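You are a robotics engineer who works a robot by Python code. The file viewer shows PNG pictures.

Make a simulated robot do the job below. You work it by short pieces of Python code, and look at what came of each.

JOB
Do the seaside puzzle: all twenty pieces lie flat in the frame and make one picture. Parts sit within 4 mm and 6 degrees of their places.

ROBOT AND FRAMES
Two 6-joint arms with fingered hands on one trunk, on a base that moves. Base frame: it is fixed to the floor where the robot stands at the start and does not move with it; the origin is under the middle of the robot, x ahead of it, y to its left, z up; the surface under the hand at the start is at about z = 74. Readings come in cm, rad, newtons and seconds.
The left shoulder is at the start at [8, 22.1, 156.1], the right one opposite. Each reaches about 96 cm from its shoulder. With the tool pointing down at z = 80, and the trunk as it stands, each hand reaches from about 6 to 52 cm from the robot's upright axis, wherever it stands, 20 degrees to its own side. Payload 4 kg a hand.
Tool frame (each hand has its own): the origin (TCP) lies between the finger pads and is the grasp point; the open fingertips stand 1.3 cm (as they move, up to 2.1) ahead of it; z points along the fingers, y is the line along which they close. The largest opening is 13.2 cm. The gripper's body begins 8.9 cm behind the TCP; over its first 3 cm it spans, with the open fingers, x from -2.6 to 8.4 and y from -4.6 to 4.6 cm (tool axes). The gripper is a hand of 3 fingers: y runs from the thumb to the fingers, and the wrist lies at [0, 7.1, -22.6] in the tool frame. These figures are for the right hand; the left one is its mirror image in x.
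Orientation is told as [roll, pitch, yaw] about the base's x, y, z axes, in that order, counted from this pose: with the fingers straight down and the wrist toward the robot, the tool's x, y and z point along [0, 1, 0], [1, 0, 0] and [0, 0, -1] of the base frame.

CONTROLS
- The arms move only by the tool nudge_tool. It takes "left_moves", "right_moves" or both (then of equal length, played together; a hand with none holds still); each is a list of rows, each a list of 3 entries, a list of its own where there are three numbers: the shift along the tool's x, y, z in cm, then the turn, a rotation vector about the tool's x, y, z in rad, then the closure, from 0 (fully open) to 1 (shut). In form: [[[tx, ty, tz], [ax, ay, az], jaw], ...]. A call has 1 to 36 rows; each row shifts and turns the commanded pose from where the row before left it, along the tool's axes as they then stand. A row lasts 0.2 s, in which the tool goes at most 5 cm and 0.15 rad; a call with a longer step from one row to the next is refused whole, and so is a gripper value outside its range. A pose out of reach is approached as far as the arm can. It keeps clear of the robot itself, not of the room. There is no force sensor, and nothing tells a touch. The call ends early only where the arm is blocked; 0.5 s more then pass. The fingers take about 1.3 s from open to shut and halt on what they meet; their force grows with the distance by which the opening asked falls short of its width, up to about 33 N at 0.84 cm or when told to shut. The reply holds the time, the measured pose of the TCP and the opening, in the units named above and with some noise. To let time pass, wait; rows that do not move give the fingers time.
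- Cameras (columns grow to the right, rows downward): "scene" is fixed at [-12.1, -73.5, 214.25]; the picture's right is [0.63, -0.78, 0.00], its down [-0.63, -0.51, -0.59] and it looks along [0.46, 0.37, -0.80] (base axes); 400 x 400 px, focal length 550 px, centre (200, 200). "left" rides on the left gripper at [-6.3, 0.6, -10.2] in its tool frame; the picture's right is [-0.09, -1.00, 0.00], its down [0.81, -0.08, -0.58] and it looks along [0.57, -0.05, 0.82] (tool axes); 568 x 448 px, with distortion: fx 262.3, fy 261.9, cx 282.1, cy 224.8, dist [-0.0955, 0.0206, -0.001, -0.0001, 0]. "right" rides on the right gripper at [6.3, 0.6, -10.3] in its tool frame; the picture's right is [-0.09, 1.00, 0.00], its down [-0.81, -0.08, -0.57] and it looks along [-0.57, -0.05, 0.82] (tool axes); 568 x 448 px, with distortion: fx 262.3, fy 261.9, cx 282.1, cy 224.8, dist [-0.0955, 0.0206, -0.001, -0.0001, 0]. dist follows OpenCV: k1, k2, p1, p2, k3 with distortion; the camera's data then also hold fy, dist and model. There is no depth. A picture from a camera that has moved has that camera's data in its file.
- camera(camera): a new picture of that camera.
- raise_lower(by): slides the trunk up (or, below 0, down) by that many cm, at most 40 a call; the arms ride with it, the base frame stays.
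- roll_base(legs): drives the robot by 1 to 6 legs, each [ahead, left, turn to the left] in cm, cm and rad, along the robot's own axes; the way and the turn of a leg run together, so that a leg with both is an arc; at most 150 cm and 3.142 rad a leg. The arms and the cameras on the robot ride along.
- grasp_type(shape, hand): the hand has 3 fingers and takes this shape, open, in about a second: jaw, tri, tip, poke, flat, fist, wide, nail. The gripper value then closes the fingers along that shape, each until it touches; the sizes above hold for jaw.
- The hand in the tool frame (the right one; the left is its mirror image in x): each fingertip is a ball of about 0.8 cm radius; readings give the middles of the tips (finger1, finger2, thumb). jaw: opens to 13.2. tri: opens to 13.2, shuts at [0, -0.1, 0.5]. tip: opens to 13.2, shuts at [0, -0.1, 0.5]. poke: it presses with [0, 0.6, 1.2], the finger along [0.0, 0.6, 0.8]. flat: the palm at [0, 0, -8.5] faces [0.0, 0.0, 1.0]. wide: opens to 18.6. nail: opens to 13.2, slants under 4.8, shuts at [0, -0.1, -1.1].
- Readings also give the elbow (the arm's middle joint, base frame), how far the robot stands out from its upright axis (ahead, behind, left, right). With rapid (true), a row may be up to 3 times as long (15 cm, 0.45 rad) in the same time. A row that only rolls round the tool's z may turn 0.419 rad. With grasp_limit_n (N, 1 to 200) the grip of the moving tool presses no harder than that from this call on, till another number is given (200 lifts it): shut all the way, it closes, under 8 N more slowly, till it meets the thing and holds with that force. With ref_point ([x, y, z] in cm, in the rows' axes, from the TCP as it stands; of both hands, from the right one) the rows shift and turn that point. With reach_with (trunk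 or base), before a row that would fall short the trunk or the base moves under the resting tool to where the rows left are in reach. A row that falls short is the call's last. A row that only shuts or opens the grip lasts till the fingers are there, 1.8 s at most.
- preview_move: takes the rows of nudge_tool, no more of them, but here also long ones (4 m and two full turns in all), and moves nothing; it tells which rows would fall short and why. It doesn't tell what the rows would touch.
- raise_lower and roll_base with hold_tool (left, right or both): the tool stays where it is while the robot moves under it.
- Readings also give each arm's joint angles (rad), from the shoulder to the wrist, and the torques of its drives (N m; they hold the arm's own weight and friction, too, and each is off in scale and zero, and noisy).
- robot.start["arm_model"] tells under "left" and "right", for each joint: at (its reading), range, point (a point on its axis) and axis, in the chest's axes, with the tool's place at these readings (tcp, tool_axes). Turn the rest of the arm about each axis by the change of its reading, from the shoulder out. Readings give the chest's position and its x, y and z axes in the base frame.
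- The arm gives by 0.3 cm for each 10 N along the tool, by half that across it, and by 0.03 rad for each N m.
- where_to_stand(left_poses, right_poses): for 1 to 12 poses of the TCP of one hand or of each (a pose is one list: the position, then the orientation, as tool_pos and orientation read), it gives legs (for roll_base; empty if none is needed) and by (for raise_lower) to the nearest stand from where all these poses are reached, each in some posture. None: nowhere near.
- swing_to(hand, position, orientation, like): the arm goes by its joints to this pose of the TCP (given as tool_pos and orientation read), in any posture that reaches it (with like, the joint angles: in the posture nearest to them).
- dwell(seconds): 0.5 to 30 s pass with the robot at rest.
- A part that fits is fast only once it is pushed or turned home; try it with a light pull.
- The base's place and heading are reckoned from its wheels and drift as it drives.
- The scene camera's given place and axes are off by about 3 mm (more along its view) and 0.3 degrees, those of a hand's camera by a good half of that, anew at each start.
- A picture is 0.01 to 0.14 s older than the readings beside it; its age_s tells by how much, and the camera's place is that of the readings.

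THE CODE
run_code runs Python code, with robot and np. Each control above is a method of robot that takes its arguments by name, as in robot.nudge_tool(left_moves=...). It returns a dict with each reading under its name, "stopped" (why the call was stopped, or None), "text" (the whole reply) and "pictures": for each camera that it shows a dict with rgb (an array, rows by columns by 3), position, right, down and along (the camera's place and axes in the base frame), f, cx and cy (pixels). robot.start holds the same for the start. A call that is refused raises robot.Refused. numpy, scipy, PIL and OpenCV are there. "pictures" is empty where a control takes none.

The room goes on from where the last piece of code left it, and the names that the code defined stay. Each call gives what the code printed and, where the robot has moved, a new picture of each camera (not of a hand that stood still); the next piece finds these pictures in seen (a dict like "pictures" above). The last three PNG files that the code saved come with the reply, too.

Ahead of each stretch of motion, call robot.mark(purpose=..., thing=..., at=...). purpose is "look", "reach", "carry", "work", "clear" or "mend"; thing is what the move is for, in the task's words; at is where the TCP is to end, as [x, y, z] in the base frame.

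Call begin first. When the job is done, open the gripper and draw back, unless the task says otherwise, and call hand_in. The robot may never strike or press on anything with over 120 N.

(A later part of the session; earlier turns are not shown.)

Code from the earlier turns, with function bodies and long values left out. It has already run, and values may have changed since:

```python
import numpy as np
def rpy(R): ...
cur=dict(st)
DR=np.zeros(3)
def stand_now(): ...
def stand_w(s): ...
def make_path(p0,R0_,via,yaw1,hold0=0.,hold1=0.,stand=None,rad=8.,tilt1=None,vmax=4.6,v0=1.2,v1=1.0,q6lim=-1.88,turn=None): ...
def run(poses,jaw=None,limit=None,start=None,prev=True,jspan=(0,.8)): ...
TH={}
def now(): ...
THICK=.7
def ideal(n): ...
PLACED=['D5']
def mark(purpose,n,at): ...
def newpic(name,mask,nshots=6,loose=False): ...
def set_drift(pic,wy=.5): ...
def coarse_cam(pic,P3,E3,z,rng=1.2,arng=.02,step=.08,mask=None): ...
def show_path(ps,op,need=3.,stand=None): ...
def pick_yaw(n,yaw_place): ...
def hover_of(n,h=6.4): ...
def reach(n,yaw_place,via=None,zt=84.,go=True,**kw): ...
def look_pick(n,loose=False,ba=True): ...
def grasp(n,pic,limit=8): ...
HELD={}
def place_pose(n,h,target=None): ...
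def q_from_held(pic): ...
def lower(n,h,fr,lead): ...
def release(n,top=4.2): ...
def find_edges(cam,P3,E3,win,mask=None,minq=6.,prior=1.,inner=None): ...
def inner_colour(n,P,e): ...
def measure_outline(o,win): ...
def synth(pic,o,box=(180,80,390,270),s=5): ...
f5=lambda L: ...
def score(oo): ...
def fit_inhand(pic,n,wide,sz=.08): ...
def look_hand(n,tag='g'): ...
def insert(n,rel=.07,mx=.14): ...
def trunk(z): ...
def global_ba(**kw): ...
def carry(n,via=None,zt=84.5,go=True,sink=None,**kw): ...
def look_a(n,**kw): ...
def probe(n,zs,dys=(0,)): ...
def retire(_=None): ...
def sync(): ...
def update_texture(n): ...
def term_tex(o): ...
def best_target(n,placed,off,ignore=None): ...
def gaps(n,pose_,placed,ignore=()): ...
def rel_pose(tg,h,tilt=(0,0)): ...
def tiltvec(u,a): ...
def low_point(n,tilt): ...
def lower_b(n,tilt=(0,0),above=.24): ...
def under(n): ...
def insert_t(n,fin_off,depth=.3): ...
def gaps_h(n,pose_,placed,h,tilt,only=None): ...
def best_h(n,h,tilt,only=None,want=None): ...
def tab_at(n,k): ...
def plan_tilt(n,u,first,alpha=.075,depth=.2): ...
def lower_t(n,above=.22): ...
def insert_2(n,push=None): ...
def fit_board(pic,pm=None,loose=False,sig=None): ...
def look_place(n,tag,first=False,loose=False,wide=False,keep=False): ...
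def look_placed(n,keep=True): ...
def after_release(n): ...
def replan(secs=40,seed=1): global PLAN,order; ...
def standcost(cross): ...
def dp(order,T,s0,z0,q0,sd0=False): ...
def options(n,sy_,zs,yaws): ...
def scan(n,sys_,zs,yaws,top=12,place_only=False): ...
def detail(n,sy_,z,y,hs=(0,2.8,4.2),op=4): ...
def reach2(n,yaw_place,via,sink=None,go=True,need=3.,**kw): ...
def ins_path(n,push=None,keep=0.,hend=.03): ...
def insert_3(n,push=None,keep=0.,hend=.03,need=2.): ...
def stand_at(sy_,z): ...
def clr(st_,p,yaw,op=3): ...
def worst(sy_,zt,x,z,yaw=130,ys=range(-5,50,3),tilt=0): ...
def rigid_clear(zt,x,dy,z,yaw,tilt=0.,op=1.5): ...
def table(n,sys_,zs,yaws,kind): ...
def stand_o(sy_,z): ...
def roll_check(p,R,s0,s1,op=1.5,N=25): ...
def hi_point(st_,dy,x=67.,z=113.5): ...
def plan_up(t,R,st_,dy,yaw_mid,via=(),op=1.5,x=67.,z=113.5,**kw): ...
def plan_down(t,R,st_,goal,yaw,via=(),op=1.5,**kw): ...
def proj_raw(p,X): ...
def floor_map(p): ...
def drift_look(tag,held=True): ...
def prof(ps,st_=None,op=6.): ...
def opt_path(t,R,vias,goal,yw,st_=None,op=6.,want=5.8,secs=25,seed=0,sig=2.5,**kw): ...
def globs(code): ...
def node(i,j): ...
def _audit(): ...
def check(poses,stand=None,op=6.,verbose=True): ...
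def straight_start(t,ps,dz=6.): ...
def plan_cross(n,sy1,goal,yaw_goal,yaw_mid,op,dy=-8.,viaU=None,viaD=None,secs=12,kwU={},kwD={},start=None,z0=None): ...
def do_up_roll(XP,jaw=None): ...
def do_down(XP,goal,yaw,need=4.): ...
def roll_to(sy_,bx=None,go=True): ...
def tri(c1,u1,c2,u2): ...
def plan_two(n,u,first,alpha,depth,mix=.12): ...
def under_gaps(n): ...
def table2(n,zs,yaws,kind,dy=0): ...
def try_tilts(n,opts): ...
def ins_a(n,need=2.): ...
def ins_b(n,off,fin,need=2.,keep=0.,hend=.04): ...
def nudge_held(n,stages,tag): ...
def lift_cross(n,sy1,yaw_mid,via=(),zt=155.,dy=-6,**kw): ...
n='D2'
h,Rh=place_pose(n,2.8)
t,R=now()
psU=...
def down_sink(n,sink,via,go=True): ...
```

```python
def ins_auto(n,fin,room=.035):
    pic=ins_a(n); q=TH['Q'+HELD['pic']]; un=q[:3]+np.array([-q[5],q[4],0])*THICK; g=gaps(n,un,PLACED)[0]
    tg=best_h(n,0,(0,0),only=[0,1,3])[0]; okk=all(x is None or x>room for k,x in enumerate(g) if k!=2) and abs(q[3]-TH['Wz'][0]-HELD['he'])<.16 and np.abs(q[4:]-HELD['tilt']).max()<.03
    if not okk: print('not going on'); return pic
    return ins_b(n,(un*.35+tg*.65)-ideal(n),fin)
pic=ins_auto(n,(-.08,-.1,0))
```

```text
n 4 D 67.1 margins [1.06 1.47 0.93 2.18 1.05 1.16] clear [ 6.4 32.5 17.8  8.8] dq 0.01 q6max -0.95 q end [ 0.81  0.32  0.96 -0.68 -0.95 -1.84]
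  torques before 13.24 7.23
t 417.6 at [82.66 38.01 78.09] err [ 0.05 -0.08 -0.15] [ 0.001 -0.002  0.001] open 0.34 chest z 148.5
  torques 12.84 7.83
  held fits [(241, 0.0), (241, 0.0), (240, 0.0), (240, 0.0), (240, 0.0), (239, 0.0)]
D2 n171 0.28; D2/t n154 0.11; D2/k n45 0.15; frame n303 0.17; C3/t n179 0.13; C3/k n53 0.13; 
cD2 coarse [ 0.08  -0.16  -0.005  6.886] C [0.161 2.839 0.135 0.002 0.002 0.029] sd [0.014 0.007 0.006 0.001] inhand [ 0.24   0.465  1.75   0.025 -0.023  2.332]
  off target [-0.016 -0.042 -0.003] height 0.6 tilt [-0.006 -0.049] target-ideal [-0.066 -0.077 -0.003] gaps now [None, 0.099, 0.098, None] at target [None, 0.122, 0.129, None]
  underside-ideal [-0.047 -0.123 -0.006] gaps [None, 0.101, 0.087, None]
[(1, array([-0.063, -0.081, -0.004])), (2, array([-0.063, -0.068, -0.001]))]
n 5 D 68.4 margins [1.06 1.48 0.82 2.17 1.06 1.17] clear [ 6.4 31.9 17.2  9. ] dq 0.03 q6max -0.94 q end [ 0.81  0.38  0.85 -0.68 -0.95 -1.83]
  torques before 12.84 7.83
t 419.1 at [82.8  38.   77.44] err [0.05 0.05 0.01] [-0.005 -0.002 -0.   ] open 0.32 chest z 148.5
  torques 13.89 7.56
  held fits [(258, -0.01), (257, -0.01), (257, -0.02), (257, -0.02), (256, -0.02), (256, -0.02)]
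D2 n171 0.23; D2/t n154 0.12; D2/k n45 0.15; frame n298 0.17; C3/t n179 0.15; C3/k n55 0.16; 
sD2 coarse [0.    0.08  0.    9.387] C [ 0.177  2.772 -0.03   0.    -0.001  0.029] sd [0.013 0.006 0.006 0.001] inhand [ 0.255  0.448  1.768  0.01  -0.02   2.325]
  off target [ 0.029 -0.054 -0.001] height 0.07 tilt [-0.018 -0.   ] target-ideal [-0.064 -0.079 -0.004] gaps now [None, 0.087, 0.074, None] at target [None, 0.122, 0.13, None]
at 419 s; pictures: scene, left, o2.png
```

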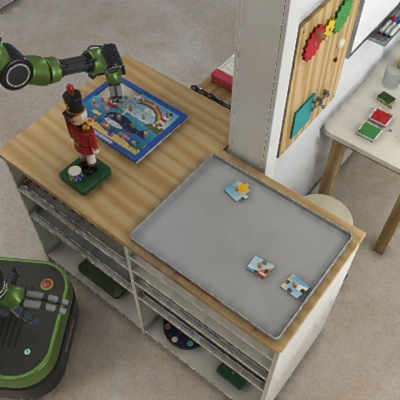

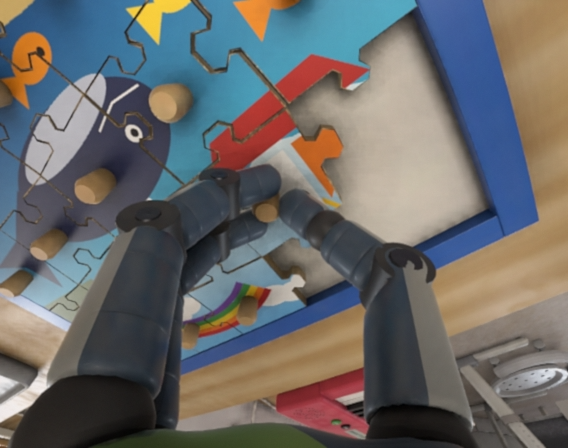

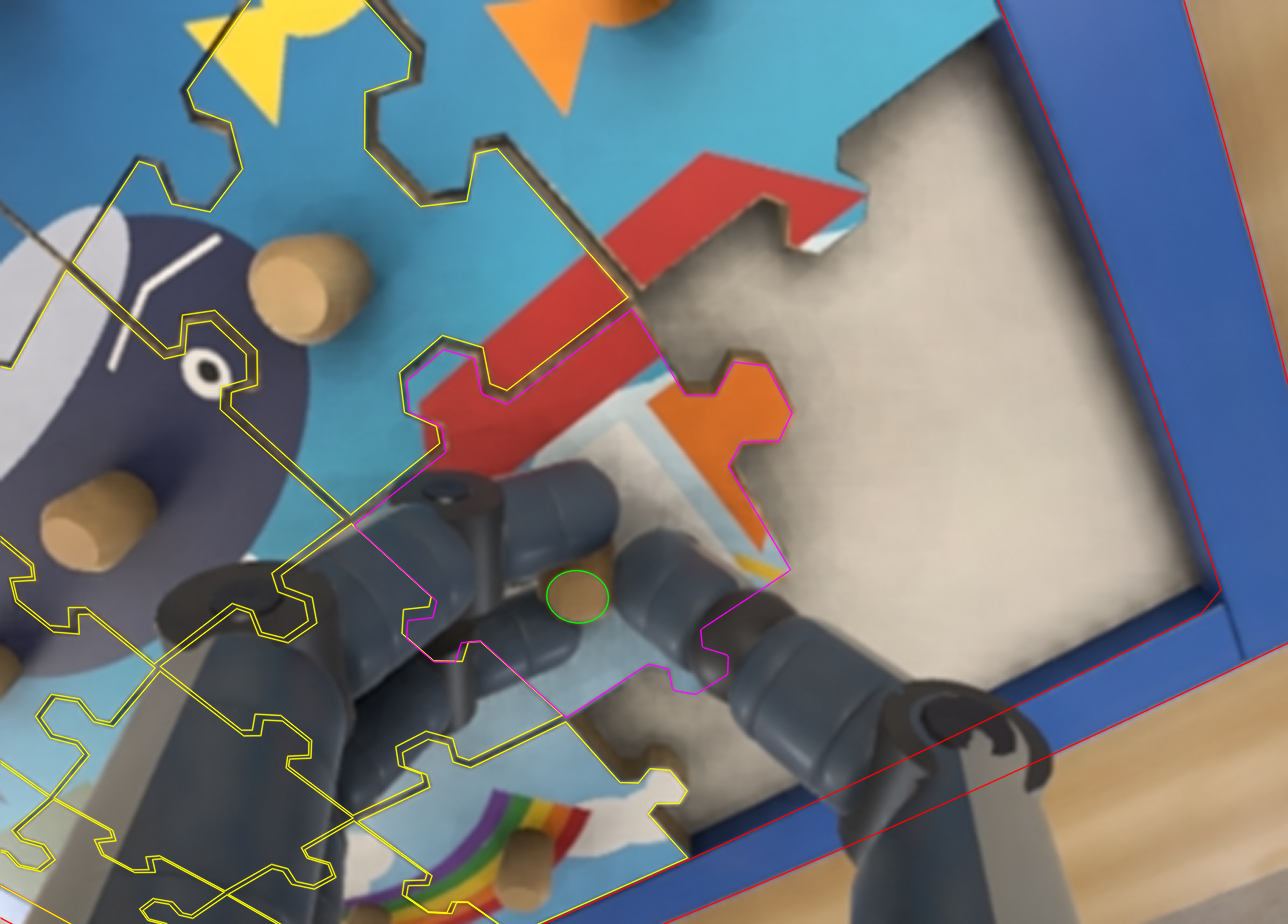

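```python
release(n); after_release(n)
n='C4'; YP=np.radians(-138)
table('C4',[40,43],[150,148],range(-150,-120,5),'place'); table('C4',[-14,-12,-10,-8],[154.8],range(-150,-120,5),'pick')
XP=plan_cross(n,-11.,hover_of(n),pick_yaw(n,YP),-142,6.,dy=-7.,z0=154.8,secs=8)
```

```text
moved  D2 [ 0.074  0.048 -0.003]
frame n284 0.14; C3/t n181 0.11; C3/k n50 0.12; C2/t n55 0.10; D2 n140 0.14; D2/t n259 0.06; D2/k n54 0.20; 
rD2 C [ 0.333  2.769 -0.061  0.002 -0.001  0.029] piece-ideal [ 0.038 -0.084 -0.008] height 0.01+-0.02 tilt [-0.002  0.001] gaps [None, 0.073, 0.08, None]
release shift in tool [ 0.02  -0.086] -0.003
D5 -0.01 -0.01 +0.008  D4 -0.00 -0.05 +0.000  B2 -0.01 -0.01 +0.003  C1 -0.02 -0.07 +0.003  A1 -0.04 -0.07 -0.003  A4 -0.04 -0.10 +0.004  D3 -0.05 -0.07 +0.001  A3 -0.08 -0.04 +0.002  B1 -0.11 -0.10 -0.003  B3 -0.06 -0.11 +0.005  B4 -0.01 -0.04 -0.003  D1 -0.11 -0.02 +0.006  C3 -0.07 -0.04 -0.004  C2 -0.08 -0.11 -0.012  B5 -0.02 -0.18 -0.002  A5 -0.06 +0.05 +0.001  D2 +0.04 -0.08 -0.008
C4 place dl -4  yaws [-150, -145, -140, -135, -130, -125]
z 150 sy  40  0.1  0.0  0.0  0.0  0.1  0.3
z 150 sy  43  0.0  0.0  0.0  0.0  0.1  0.3
z 148 sy  40  0.0  0.0  0.0  0.0  0.0  0.0
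z 148 sy  43  0.0  0.0  0.0  0.0  0.0  0.0
C4 pick dl -4  yaws [-150, -145, -140, -135, -130, -125]
z 154.8 sy -14  0.0  0.0  0.0  0.0  0.0  0.0
z 154.8 sy -12  0.0  0.0  0.0  0.0  0.0  0.1
z 154.8 sy -10  0.0  0.0  0.0  0.2  0.4  0.6
z 154.8 sy  -8  0.2  0.3  0.5  0.7  0.9   - 
UP tries 36 via [[73.2, 36.7, 102.6]] len 32 tilt 0.00 n 9 D 63.7 margins [1.06 1.14 0.26 2.23 0.14 0.61] clear [ 7.1 32.1 29.3  3.7] dq 0.20 q6max -1.13 q end [ 0.6  -0.    2.31 -0.63 -1.87 -2.39]
[7.2 7.1 7.3 7.8 8.3 9.2 9.2 8.9 9.2]
ROLL [ 6.4 19.5 33.4  3.8]
DOWN tries 42 via [[59.0, -32.7, 95.9]] len 40 tilt 0.00 n 11 D 64.7 margins [1.3  1.05 0.29 2.16 0.17 0.67] clear [33.2 19.9 21.1  1.7] dq 0.17 q6max -1.45 q end [ 0.05  0.13  1.13 -0.69 -1.45 -1.23]
[33.2 33.4 33.5 33.5 33.6 33.8 34.2 35.1 36.1 37.  37.6]
at 421 s; pictures: scene, left, o3.png
```

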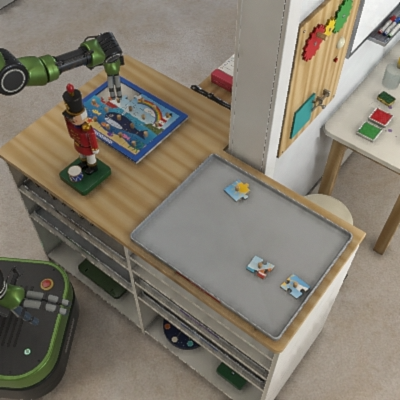

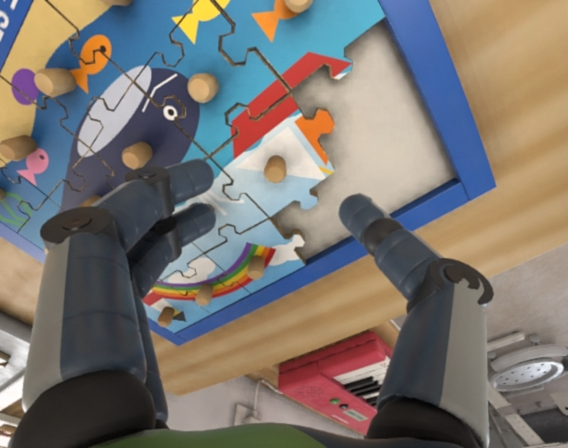

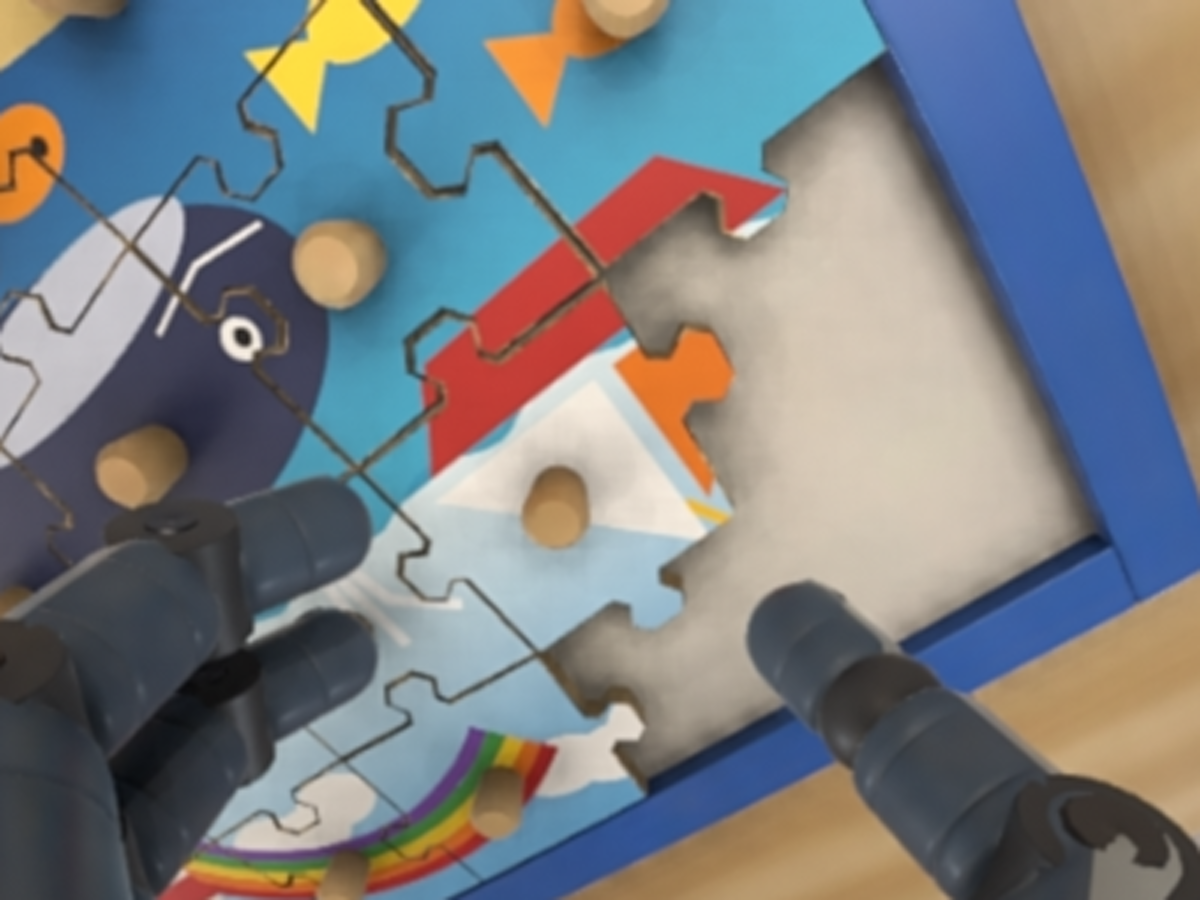

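```python
n='C5'; YP=np.radians(-143)
table('C5',[44,46,48],[144,142,140],range(-155,-125,5),'place'); table('C5',[-22,-20,-18],[154.8],range(-155,-125,5),'pick')
XP=plan_cross(n,-20.,hover_of(n),pick_yaw(n,YP),-143,6.,dy=-7.,z0=154.8,secs=8)
```

```text
C5 place dl 6  yaws [-155, -150, -145, -140, -135, -130]
z 144 sy  44  0.0  0.0  0.2  0.5  1.1  1.6
z 144 sy  46  0.0  0.0  0.1  0.3  0.5  0.7
z 144 sy  48  0.0  0.1  0.2  0.4  0.6  0.8
z 142 sy  44  0.0  0.0  0.1  0.4  0.9  1.3
z 142 sy  46  0.0  0.0  0.0  0.0  0.0  0.1
z 142 sy  48  0.0  0.0  0.0  0.0  0.0  0.2
z 140 sy  44  0.2  0.3  0.4  0.5  0.6  1.1
z 140 sy  46  0.0  0.0  0.0  0.0  0.0  0.0
z 140 sy  48  0.0  0.0  0.0  0.0  0.0  0.0
C5 pick dl 6  yaws [-155, -150, -145, -140, -135, -130]
z 154.8 sy -22  0.0  0.0  0.0  0.0  0.0  0.1
z 154.8 sy -20  0.0  0.0  0.0  0.2  0.4  0.6
z 154.8 sy -18  0.1  0.3  0.5  0.7  0.9   - 
UP tries 39 via [[73.2, 36.7, 102.6]] len 32 tilt 0.00 n 9 D 63.7 margins [1.06 1.14 0.25 2.24 0.15 0.6 ] clear [ 7.1 32.1 29.3  3.7] dq 0.20 q6max -1.13 q end [ 0.61 -0.01  2.31 -0.62 -1.86 -2.4 ]
[7.2 7.1 7.3 7.8 8.3 9.3 9.2 8.9 9.2]
ROLL [ 6.4 19.4 33.4  3.7]
DOWN tries 41 via [[59.6, -41.6, 95.0]] len 41 tilt 0.00 n 11 D 65.2 margins [1.3  1.04 0.29 2.13 0.18 0.65] clear [41.1 20.6 21.1  1.5] dq 0.17 q6max -1.29 q end [ 0.03  0.15  1.1  -0.73 -1.29 -1.41]
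[41.1 41.2 41.2 41.1 41.1 41.4 42.  43.  44.5 45.6 46.5]
at 421 s; pictures: none, as the robot has not moved
```

```python
def go_pick(n,YP,sy1,yaw_mid,viaU,viaD,zt=155.,dy=-7.,kwD={}):
    mark('reach',n,hover_of(n,2)); trunk(zt); t,R=now(); s0=stand_now(); s1=stand_o(sy1,s0[3])
    psU,cU=plan_up(t,R,s0,dy,yaw_mid,via=viaU,op=6.,x=65.5,z=115.,rad=16.,v0=1.6,v1=1.6); p,Rm=psU[-1]; rc=roll_check(p,Rm,s0,s1,6.); print(rc.round(1))
    XP=dict(t=t,R=R,psU=psU,cU=cU,rc=rc,sy1=sy1,op=6.,VD=np.array(viaD,float),kwD=kwD); do_up_roll(XP,.55); return XP
XP=go_pick(n,YP,-20.,-143,[[73.2,36.7,102.6]],[[59.6,-41.6,95.]]); do_down(XP,hover_of(n),pick_yaw(n,YP)); pic=look_pick(n,loose=True); print(DR,np.round(stand_w(stand_now()),2))
```

```text
trunk 154.66 tcp [82.77, 37.86, 88.18]
UP  tilt 0.00 n 9 D 63.2 margins [1.07 1.14 0.25 2.24 0.15 0.6 ] clear [ 7.2 32.1 29.8  3.7] dq 0.19 q6max -1.15 q end [ 0.61 -0.    2.31 -0.63 -1.86 -2.41]
[ 6.2 19.3 33.2  3.8]
t 425.2 at [ 65.15  35.32 114.94] err [-0.36 -0.05 -0.06] [-0.005 -0.002  0.005] open 5.93 chest z 154.6
roll dx -0.3 dy -64.7 leg 53.94 -35.65 heading -0.9912
t 429.3 base [4.86, -25.09, -1.027] stand_w [  7.37  -24.811  -0.998 154.57 ] tcp [62.2, -29.04, 115.02]
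n 11 D 65.6 margins [1.3  1.06 0.28 2.13 0.17 0.66] clear [40.9 21.6 21.1  1.8] dq 0.17 q6max -1.29 q end [ 0.05  0.18  1.07 -0.73 -1.29 -1.41]
t 432.0 at [ 57.47 -51.39  81.38] err [ 0.16  0.08 -0.18] [-0.001 -0.005  0.001] open 5.93 chest z 154.57
BA 16s size [5.806 6.21 ] g [0.134] z [75.159] mount [0.212 0.003 0.179 0.002 0.004 0.002] F [79.694 34.038 -0.006] Fz [75.721] Fdim [11.681 15.589  1.976  0.758] c [0.067] Wz [75.789] sd c [0.008] sd g [0.003]
hC5 coarse [ 0.4   -0.4   -0.01  26.095] C [ 2.539  2.408 -0.138  0.001 -0.     0.033] tex 226 K [ 0.01 -0.  ]
C5 n261 0.10; C5/k n54 0.15; 
knob in tool [ 0.34 -0.08  6.18]
[0.98194195 0.61189095 0.03083075] [  6.91 -24.55  -1.   154.57]
at 432 s; pictures: scene, right, left, o1.png
```

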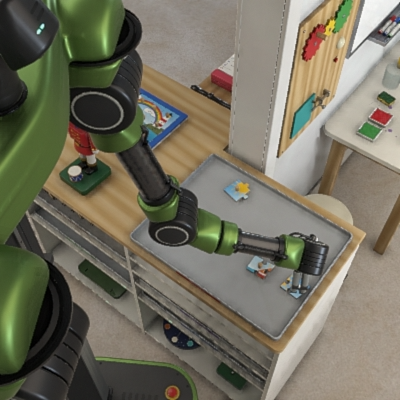

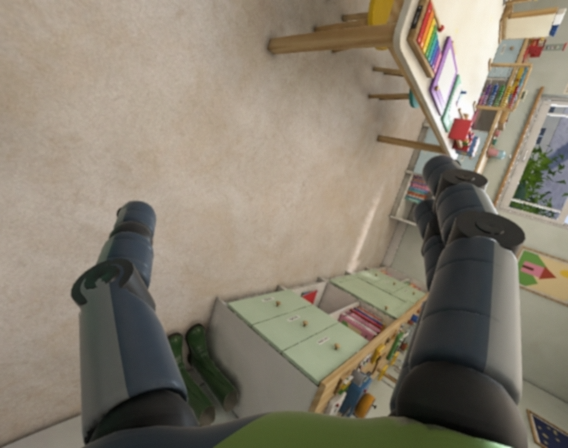

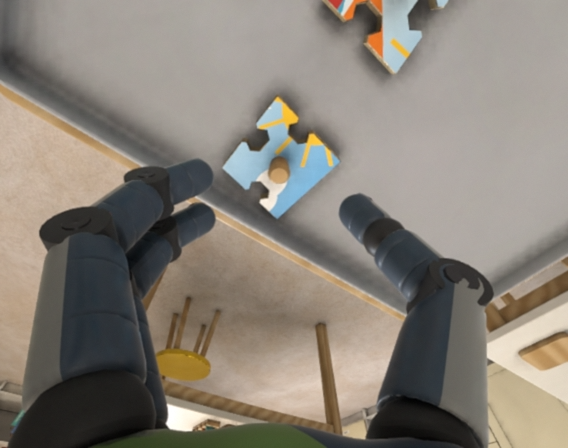

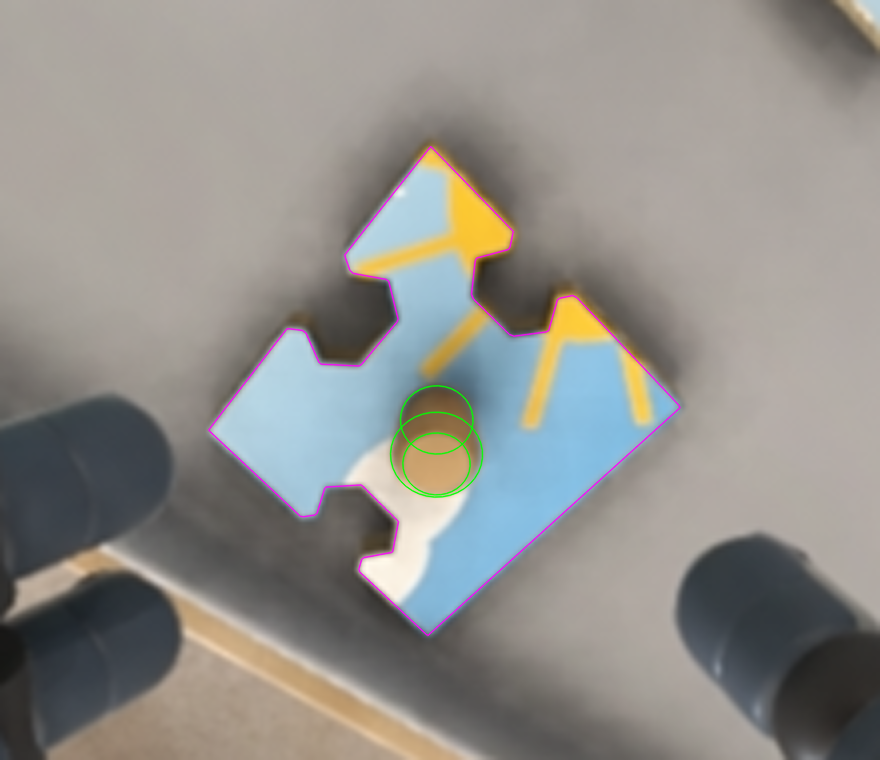

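```python
grasp(n,pic)
h,Rh=place_pose(n,2.8); print(h,np.degrees(rpy(Rh))); assert 1.55<HELD['c'][2]<2.0
t,R=now(); mark('carry',n,h-[0,0,2.8]); pic=lift_cross(n,46.5,-144,via=[[t[0]+.3,t[1]+.5,90.]],zt=cur['chest position'][2],hold0=3.,v0=1.2,rad=14.)
for zt in (144,142,140): probe(n,[zt])
down_sink(n,141.5,[[77,38,104.]],go=False)
```

```text
n 5 D 69.3 margins [1.82 1.35 0.74 2.08 0.75 1.62] clear [47.1 36.7 16.7  4.2] dq 0.08 q6max -1.14 q end [ 0.05  0.28  0.78 -0.78 -1.14 -1.28]
t 435.7 grip 0.56 [[-1.26, 1.01, 0.46], [1.16, 0.83, 0.52], [-0.04, -1.11, 0.39]] torques 11.11 6.83
  held fits [(295, -0.13), (294, -0.13), (294, -0.13), (294, -0.13), (293, -0.14), (292, -0.14)]
C5 n153 0.18; C5/t n165 0.14; C5/k n48 0.17; 
inhand [ 0.101  0.321  1.895  0.013 -0.022  2.475]
[88.93768678 36.96860134 80.55520027] [  -0.22366498   -1.4552024  -143.91696063]
UP  tilt 0.00 n 13 D 67.9 margins [1.22 1.09 0.24 2.11 0.15 0.55] clear [40.6 20.9 18.2  2.2] dq 0.19 q6max -1.19 q end [ 0.65  0.01  2.33 -0.6  -1.86 -2.45]
[ 4.6 20.2 33.1  4. ]
t 438.8 at [ 63.01 -27.72 115.53] err [ 0.09 -0.1   0.03] [ 0.007  0.001 -0.006] open 0.5 chest z 154.62
roll dx 1.4 dy 65.5 leg -54.22 36.78 heading -0.996
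t 442.3 base [7.98, 40.42, -1.041] stand_w [  7.829  42.003  -1.011 154.64 ] tcp [65.97, 37.74, 115.52]
  held fits [(263, 0.01), (261, 0.01), (260, 0.02), (260, 0.02), (260, 0.01), (259, 0.02)]
frame n190 0.06; 
coarse [ 0.24  -0.32  -0.015  3.907] C [-0.663  2.924  0.159  0.001 -0.004  0.041] sd [0.086 0.098 0.073 0.001] DR [0.982 0.612 0.031] -> [0.727 0.593 0.036]
dy 0 z 144 n 2 D 70.3 margins [1.04 1.57 0.63 2.33 1.02 0.85] clear [ 7.3 32.  17.9 12.5] dq 0.19 q6max -0.87 q end [ 0.83  0.59  0.66 -0.54 -0.87 -2.07]
dy 0 z 142 n 2 D 69.1 margins [1.04 1.61 0.76 2.36 0.95 0.81] clear [ 6.8 32.  17.9 12.2] dq 0.15 q6max -0.95 q end [ 0.83  0.55  0.79 -0.5  -0.95 -2.13]
dy 0 z 140 n 2 D 67.9 margins [1.04 1.64 0.86 2.39 0.89 0.77] clear [ 6.9 32.  17.9 11.9] dq 0.13 q6max -1.02 q end [ 0.83  0.52  0.9  -0.48 -1.02 -2.18]
n 9 D 66.5 margins [1.07 1.17 0.31 2.27 0.2  0.57] clear [ 9.9 30.7 33.2  4.2] dq 0.21 q6max -1.04 q end [ 0.8   0.47  1.01 -0.58 -1.04 -2.13]
[11.5 12.6 11.5 10.7 10.2  9.9  9.9 10.2 10.6]
sink [11.7 10.4  9.3  8.2  7.4  7. ]
at 442 s; pictures: scene, right, left, o1.png, o2.png
```

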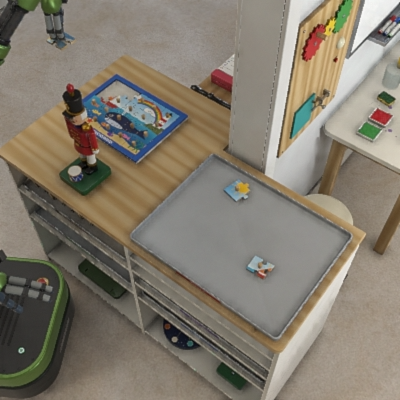

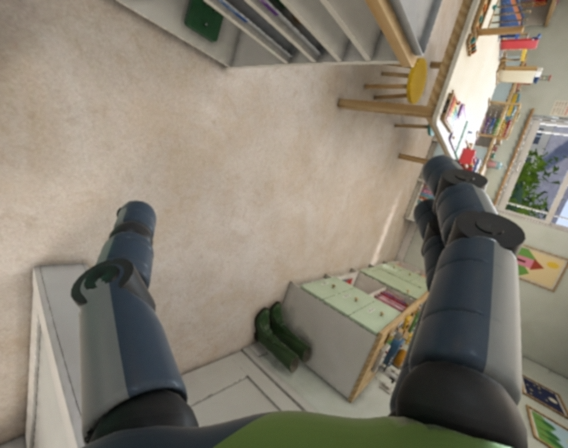

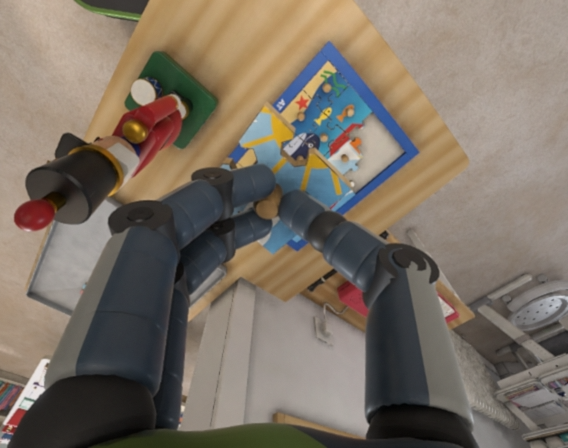

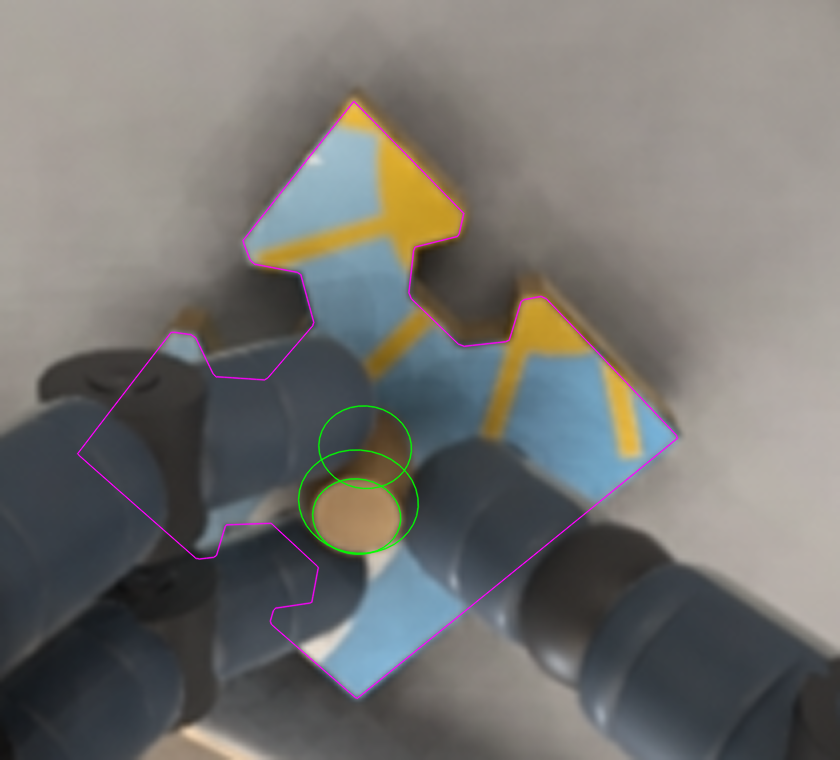

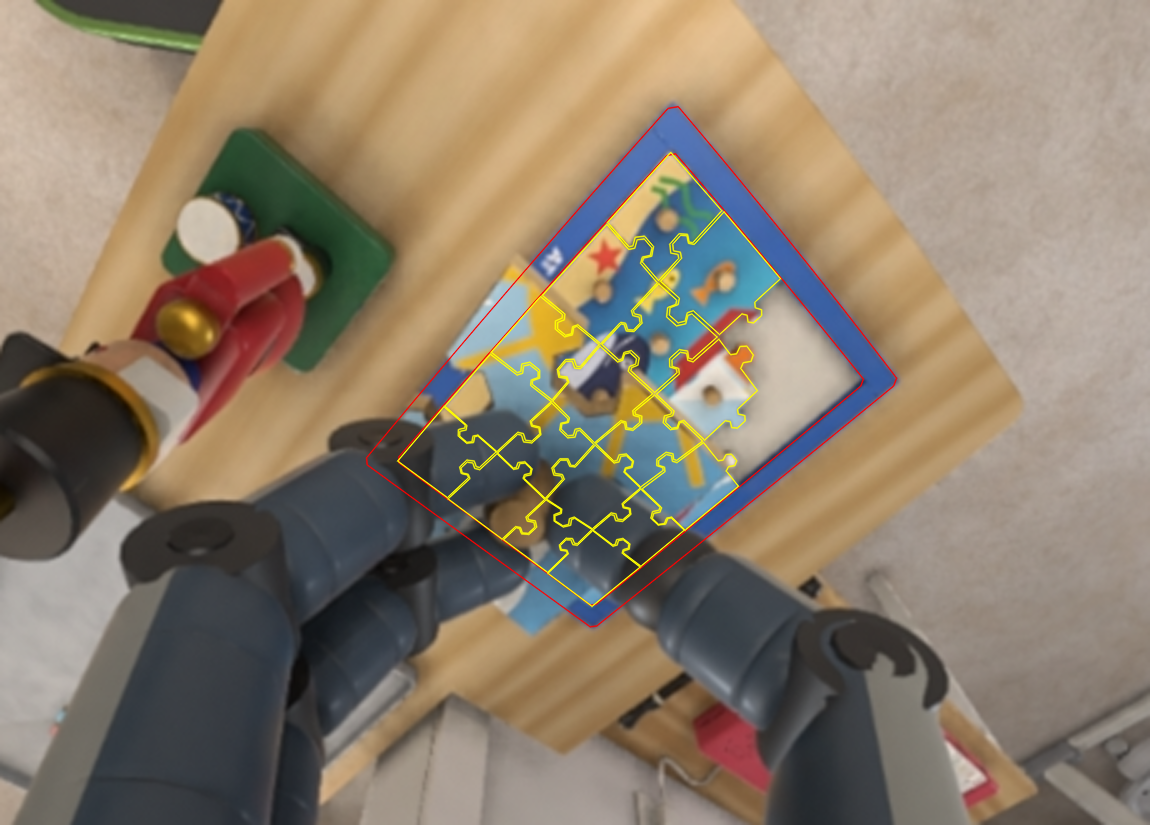

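```python
down_sink(n,141.3,[[77,37.5,104.]]); pic=look_a(n,loose=True); pic=look_place(n,'a2',wide=True)
print('  '.join('%s %+.2f %+.2f %+.3f'%(m,*(TH['W'+m]-ideal(m))) for m in PLACED))
try_tilts(n,[((-1,.3),[2],.055,.2),((-1,-.1),[2],.055,.2)])
```

```text
n 9 D 66.4 margins [1.07 1.17 0.31 2.27 0.2  0.57] clear [ 9.8 30.7 33.3  4.2] dq 0.21 q6max -1.05 q end [ 0.8   0.47  1.02 -0.58 -1.05 -2.14]
[11.4 12.5 11.4 10.5 10.1  9.8  9.9 10.2 10.6]
sink [11.7 10.4  9.3  8.2  7.4  7. ]
t 444.7 at [89.56 36.37 93.83] err [ 0.11 -0.27 -0.02] [ 0.003  0.002 -0.001] open 0.5 chest z 154.61
trunk 141.49 tcp [89.52, 36.42, 80.67]
  held fits [(252, 0.03), (252, 0.03), (251, 0.03), (251, 0.03), (251, 0.03), (251, 0.03)]
C5 n153 0.34; C5/t n169 0.15; C5/k n50 0.24; frame n190 0.15; D2 n114 0.15; D2/t n252 0.09; D2/k n56 0.26; 
aC5 coarse [-0.08   0.08  -0.005  6.002] C [-0.506  3.752  0.14   0.003  0.001  0.041] sd [0.011 0.01  0.011 0.001] inhand [ 0.109  0.301  1.852  0.077 -0.072  2.516]
  off target [ 0.317 -0.03   0.011] height 3.02 tilt [ 0.082 -0.073] target-ideal [ 0.017 -0.143 -0.004] gaps now [-0.222, -0.212, -0.064, None] at target [0.106, 0.104, 0.11, None]
  held fits [(253, -0.0), (253, -0.0), (253, -0.0), (253, -0.0), (252, 0.0), (252, 0.0)]
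C5 n153 0.34; C5/t n171 0.13; C5/k n48 0.22; frame n193 0.13; D2 n114 0.15; D2/t n252 0.09; D2/k n56 0.26; 
a2C5 coarse [0.    0.16  0.005 5.943] C [-0.507  3.747  0.143  0.003  0.001  0.041] sd [0.009 0.008 0.009 0.   ] inhand [ 0.109  0.3    1.853  0.076 -0.072  2.516]
  off target [ 0.318 -0.032  0.011] height 3.02 tilt [ 0.082 -0.072] target-ideal [ 0.017 -0.147 -0.004] gaps now [-0.223, -0.212, -0.065, None] at target [0.107, 0.105, 0.112, None]
D5 -0.01 -0.01 +0.008  D4 -0.00 -0.05 +0.000  B2 -0.01 -0.01 +0.003  C1 -0.02 -0.07 +0.003  A1 -0.04 -0.07 -0.003  A4 -0.03 -0.13 +0.006  D3 -0.04 -0.09 +0.003  A3 -0.08 -0.04 +0.002  B1 -0.11 -0.14 -0.002  B3 -0.07 -0.11 +0.005  B4 -0.01 -0.04 -0.003  D1 -0.10 -0.02 +0.006  C3 -0.08 -0.07 -0.001  C2 -0.06 -0.13 -0.008  B5 -0.02 -0.18 -0.002  A5 -0.06 +0.05 +0.001  D2 +0.03 -0.12 -0.007
[(1, array([-0.011, -0.163, -0.   ])), (2, array([ 0.042, -0.144, -0.002]))]
(-1, 0.3) 0.055  stage 1 [ 0.022 -0.154 -0.007] gap 0.108 stage 2 [-0.011 -0.157 -0.   ] gap 0.123 he 0.62 lp 0.19 floor room 0.42 others tabs over top [np.float64(-0.03)]
     D 68.6 cl 6.4 margins [1.02 1.62 0.81 2.38 1.04 0.83] q6 -0.96
(-1, -0.1) 0.055  stage 1 [ 0.022 -0.154 -0.007] gap 0.108 stage 2 [-0.011 -0.157 -0.   ] gap 0.123 he 0.62 lp 0.16 floor room 0.46 others tabs over top [np.float64(-0.08)]
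     D 68.6 cl 6.4 margins [1.03 1.62 0.81 2.37 1.04 0.84] q6 -0.96
at 447 s; pictures: scene, right, left, o2.png
```

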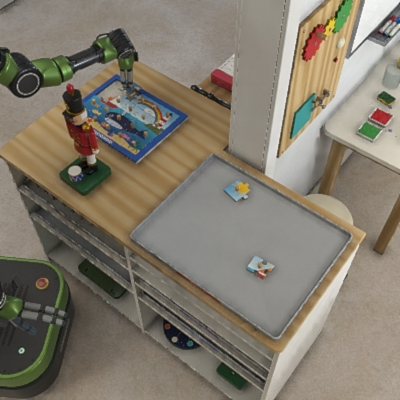

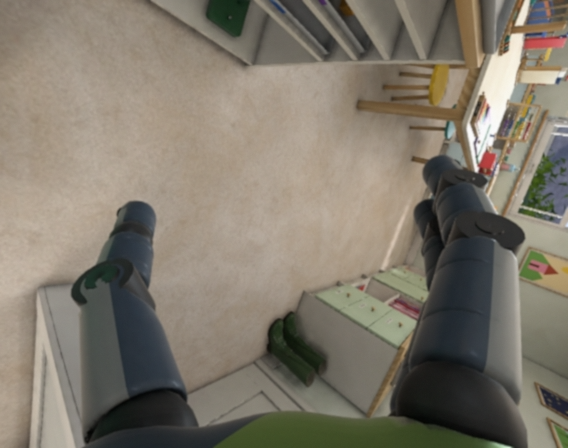

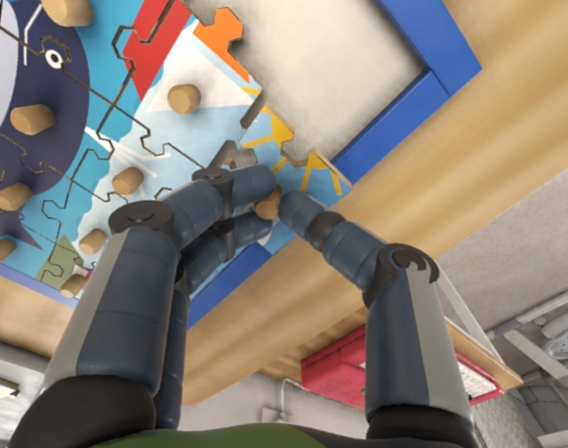

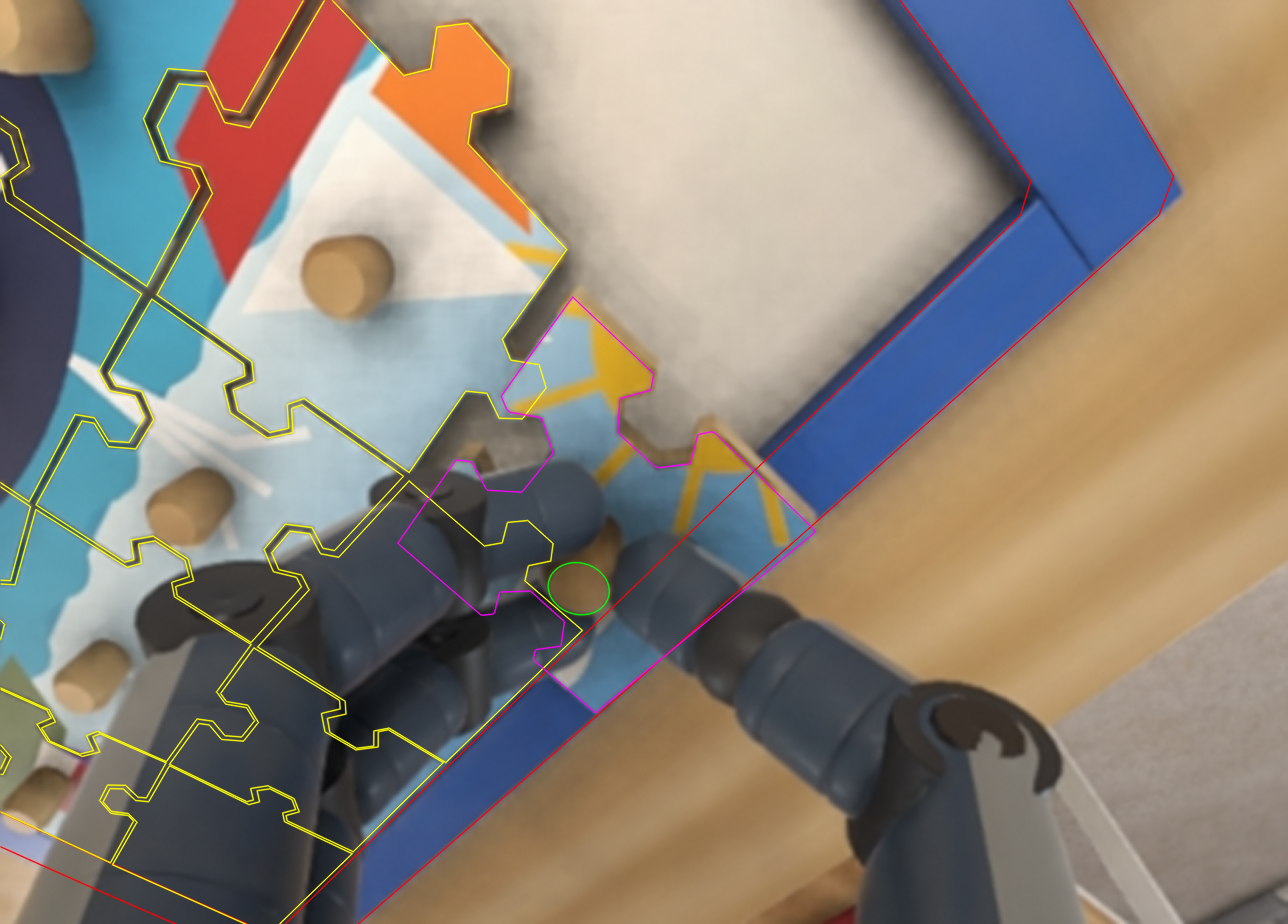

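```python
n='C5'
plan_tilt(n,(-1,.3),[2],.055,.2)
lower_t(n)
pic=look_place(n,'b',wide=True)
plan_tilt(n,*HELD['plan'])
under(n)
```

```text
stage 1 [ 0.022 -0.154 -0.007] gap 0.108 stage 2 [-0.011 -0.157 -0.   ] gap 0.123 he 0.62 lp 0.19 floor room 0.42 others tabs over top [np.float64(-0.03)]
n 4 D 66.9 margins [1.02 1.61 0.94 2.35 0.98 0.81] clear [ 6.7 31.5 18.5 11.2] dq 0.06 q6max -0.97 q end [ 0.84  0.46  0.97 -0.46 -0.97 -2.18]
t 448.0 at [89.33 36.76 78.78] err [0.09 0.16 0.2 ] [ 0.001 -0.003 -0.001] open 0.5 chest z 141.51
  torques 15.56 8.67
  held fits [(267, 0.01), (267, 0.01), (266, 0.01), (266, 0.01), (265, 0.01), (265, 0.01)]
C5 n153 0.27; C5/t n172 0.13; C5/k n48 0.23; frame n215 0.11; B5/t n4 0.09; D2 n68 0.22; D2/t n249 0.11; D2/k n56 0.22; 
bC5 coarse [ 0.    -0.08   0.     7.696] C [-0.54   3.813  0.022  0.002 -0.001  0.041] sd [0.008 0.006 0.008 0.   ] inhand [ 0.105  0.299  1.843  0.075 -0.075  2.518]
  off target [-0.048  0.088 -0.002] height 1.13 tilt [-0.015 -0.061] target-ideal [ 0.015 -0.155 -0.003] gaps now [0.155, 0.039, 0.02, None] at target [0.113, 0.114, 0.118, None]
  stage 1 [ 0.019 -0.164 -0.005] gap 0.119 stage 2 [-0.005 -0.157  0.   ] gap 0.123 he 0.62 lp 0.19 floor room 0.42 others tabs over top [np.float64(-0.03)]
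  underside off target [-0.009  0.086 -0.   ] lowest point over neighbours 0.21 gaps [0.112, 0.08, 0.053, None]
at 448 s; pictures: scene, left, o2.png
```

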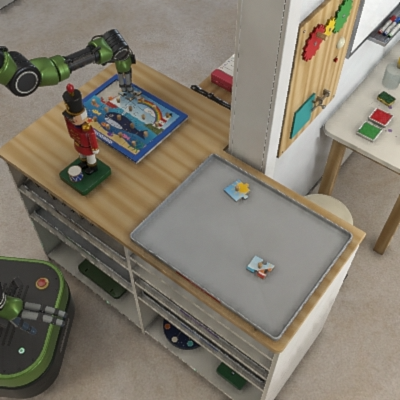

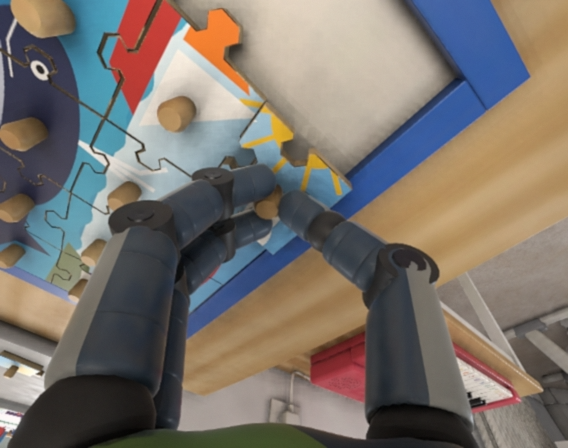

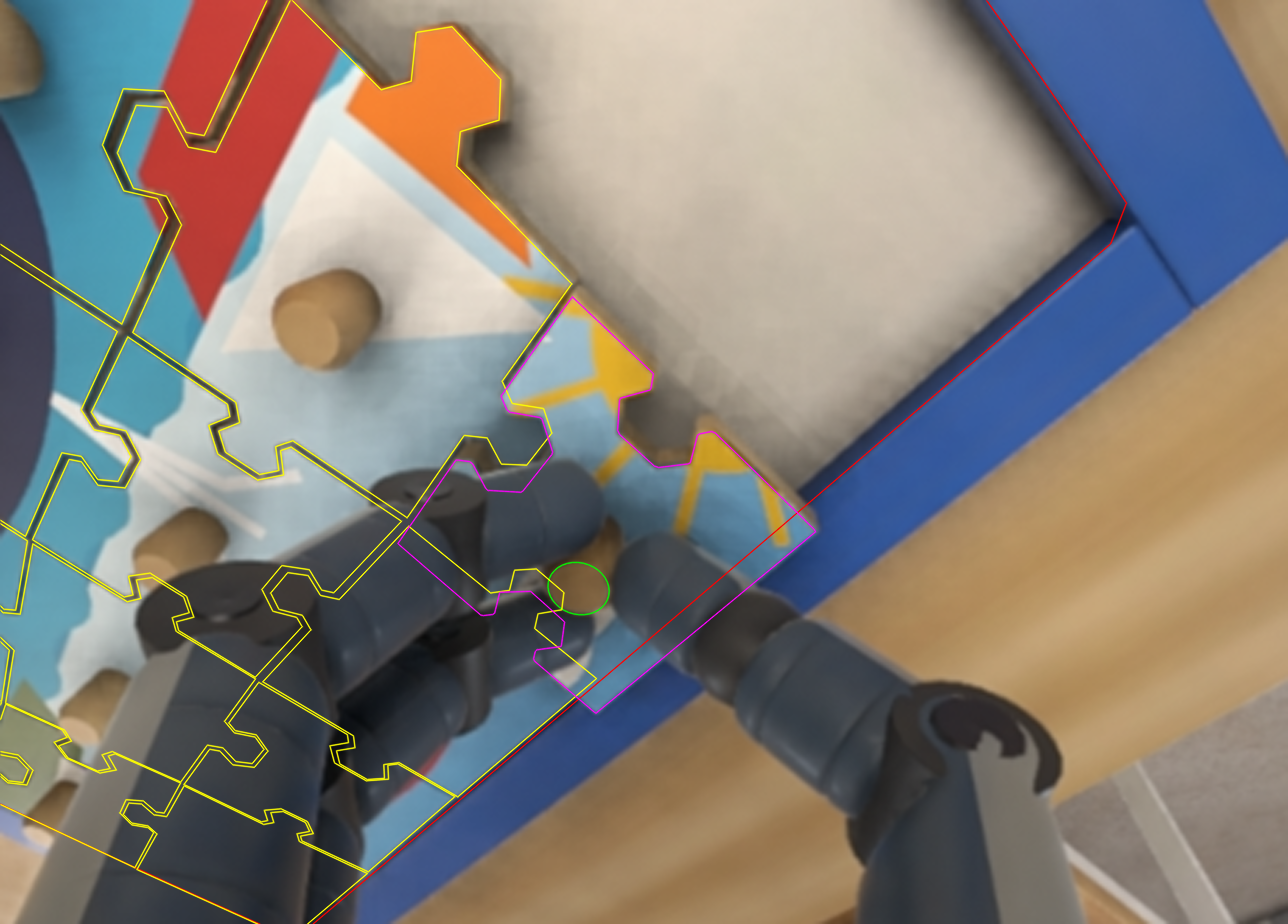

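```python
pic=ins_auto(n,(-.10,-.15,0))
```

```text
n 4 D 67.3 margins [1.03 1.62 0.91 2.39 1.03 0.82] clear [ 7.  32.6 18.2 11.5] dq 0.01 q6max -0.96 q end [ 0.84  0.47  0.95 -0.47 -0.97 -2.17]
  torques before 15.56 8.67
t 449.1 at [89.21 36.6  78.18] err [-0.03  0.08 -0.01] [ 0.002  0.009 -0.005] open 0.51 chest z 141.51
  torques 16.58 7.52
  held fits [(269, -0.01), (269, -0.01), (269, -0.01), (268, -0.01), (268, -0.01), (268, -0.01)]
C5 n151 0.25; C5/t n172 0.12; C5/k n50 0.30; frame n212 0.09; B5/t n4 0.07; D2 n65 0.26; D2/t n251 0.12; D2/k n55 0.29; 
cC5 coarse [-0.08   0.08   0.005  7.359] C [-0.515  3.807  0.034  0.001 -0.003  0.042] sd [0.007 0.005 0.005 0.001] inhand [ 0.119  0.305  1.851  0.058 -0.071  2.518]
  off target [-0.04  -0.059 -0.004] height 0.58 tilt [-0.031 -0.043] target-ideal [ 0.011 -0.176 -0.001] gaps now [0.152, 0.061, 0.077, None] at target [0.121, 0.121, 0.104, None]
  underside-ideal [ 0.001 -0.257 -0.005] gaps [0.121, 0.043, 0.086, None]
[(1, array([-0.006, -0.162, -0.   ])), (2, array([ 0.028, -0.198, -0.001]))]
n 5 D 68.6 margins [1.03 1.63 0.8  2.36 1.03 0.83] clear [ 6.2 31.6 17.7 11.7] dq 0.03 q6max -0.97 q end [ 0.83  0.53  0.84 -0.5  -0.98 -2.15]
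  torques before 16.58 7.52
t 450.5 at [89.38 36.68 77.56] err [ 0.14  0.21 -0.05] [-0.001 -0.006  0.001] open 0.51 chest z 141.52
  torques 15.71 6.95
  held fits [(273, 0.02), (273, 0.02), (273, 0.02), (273, 0.02), (271, 0.02), (271, 0.02)]
  moved  B5 [-0.02  -0.075  0.005] D2 [-0.061 -0.015  0.009]
C5 n151 0.24; C5/t n174 0.15; C5/k n53 0.26; frame n209 0.11; B5/t n35 0.11; D2 n66 0.30; D2/t n247 0.12; D2/k n55 0.20; 
sC5 coarse [-0.08   0.16   0.005  7.759] C [-0.492  3.733  0.047  0.004 -0.002  0.043] sd [0.01  0.007 0.01  0.001] inhand [ 0.121  0.305  1.829  0.058 -0.074  2.518]
  off target [-0.05   0.049  0.004] height 0.05 tilt [ 0.002 -0.007] target-ideal [-0.037 -0.193 -0.001] gaps now [0.214, 0.042, 0.081, None] at target [0.168, 0.105, 0.123, None]
at 451 s; pictures: scene, left, o2.png
```

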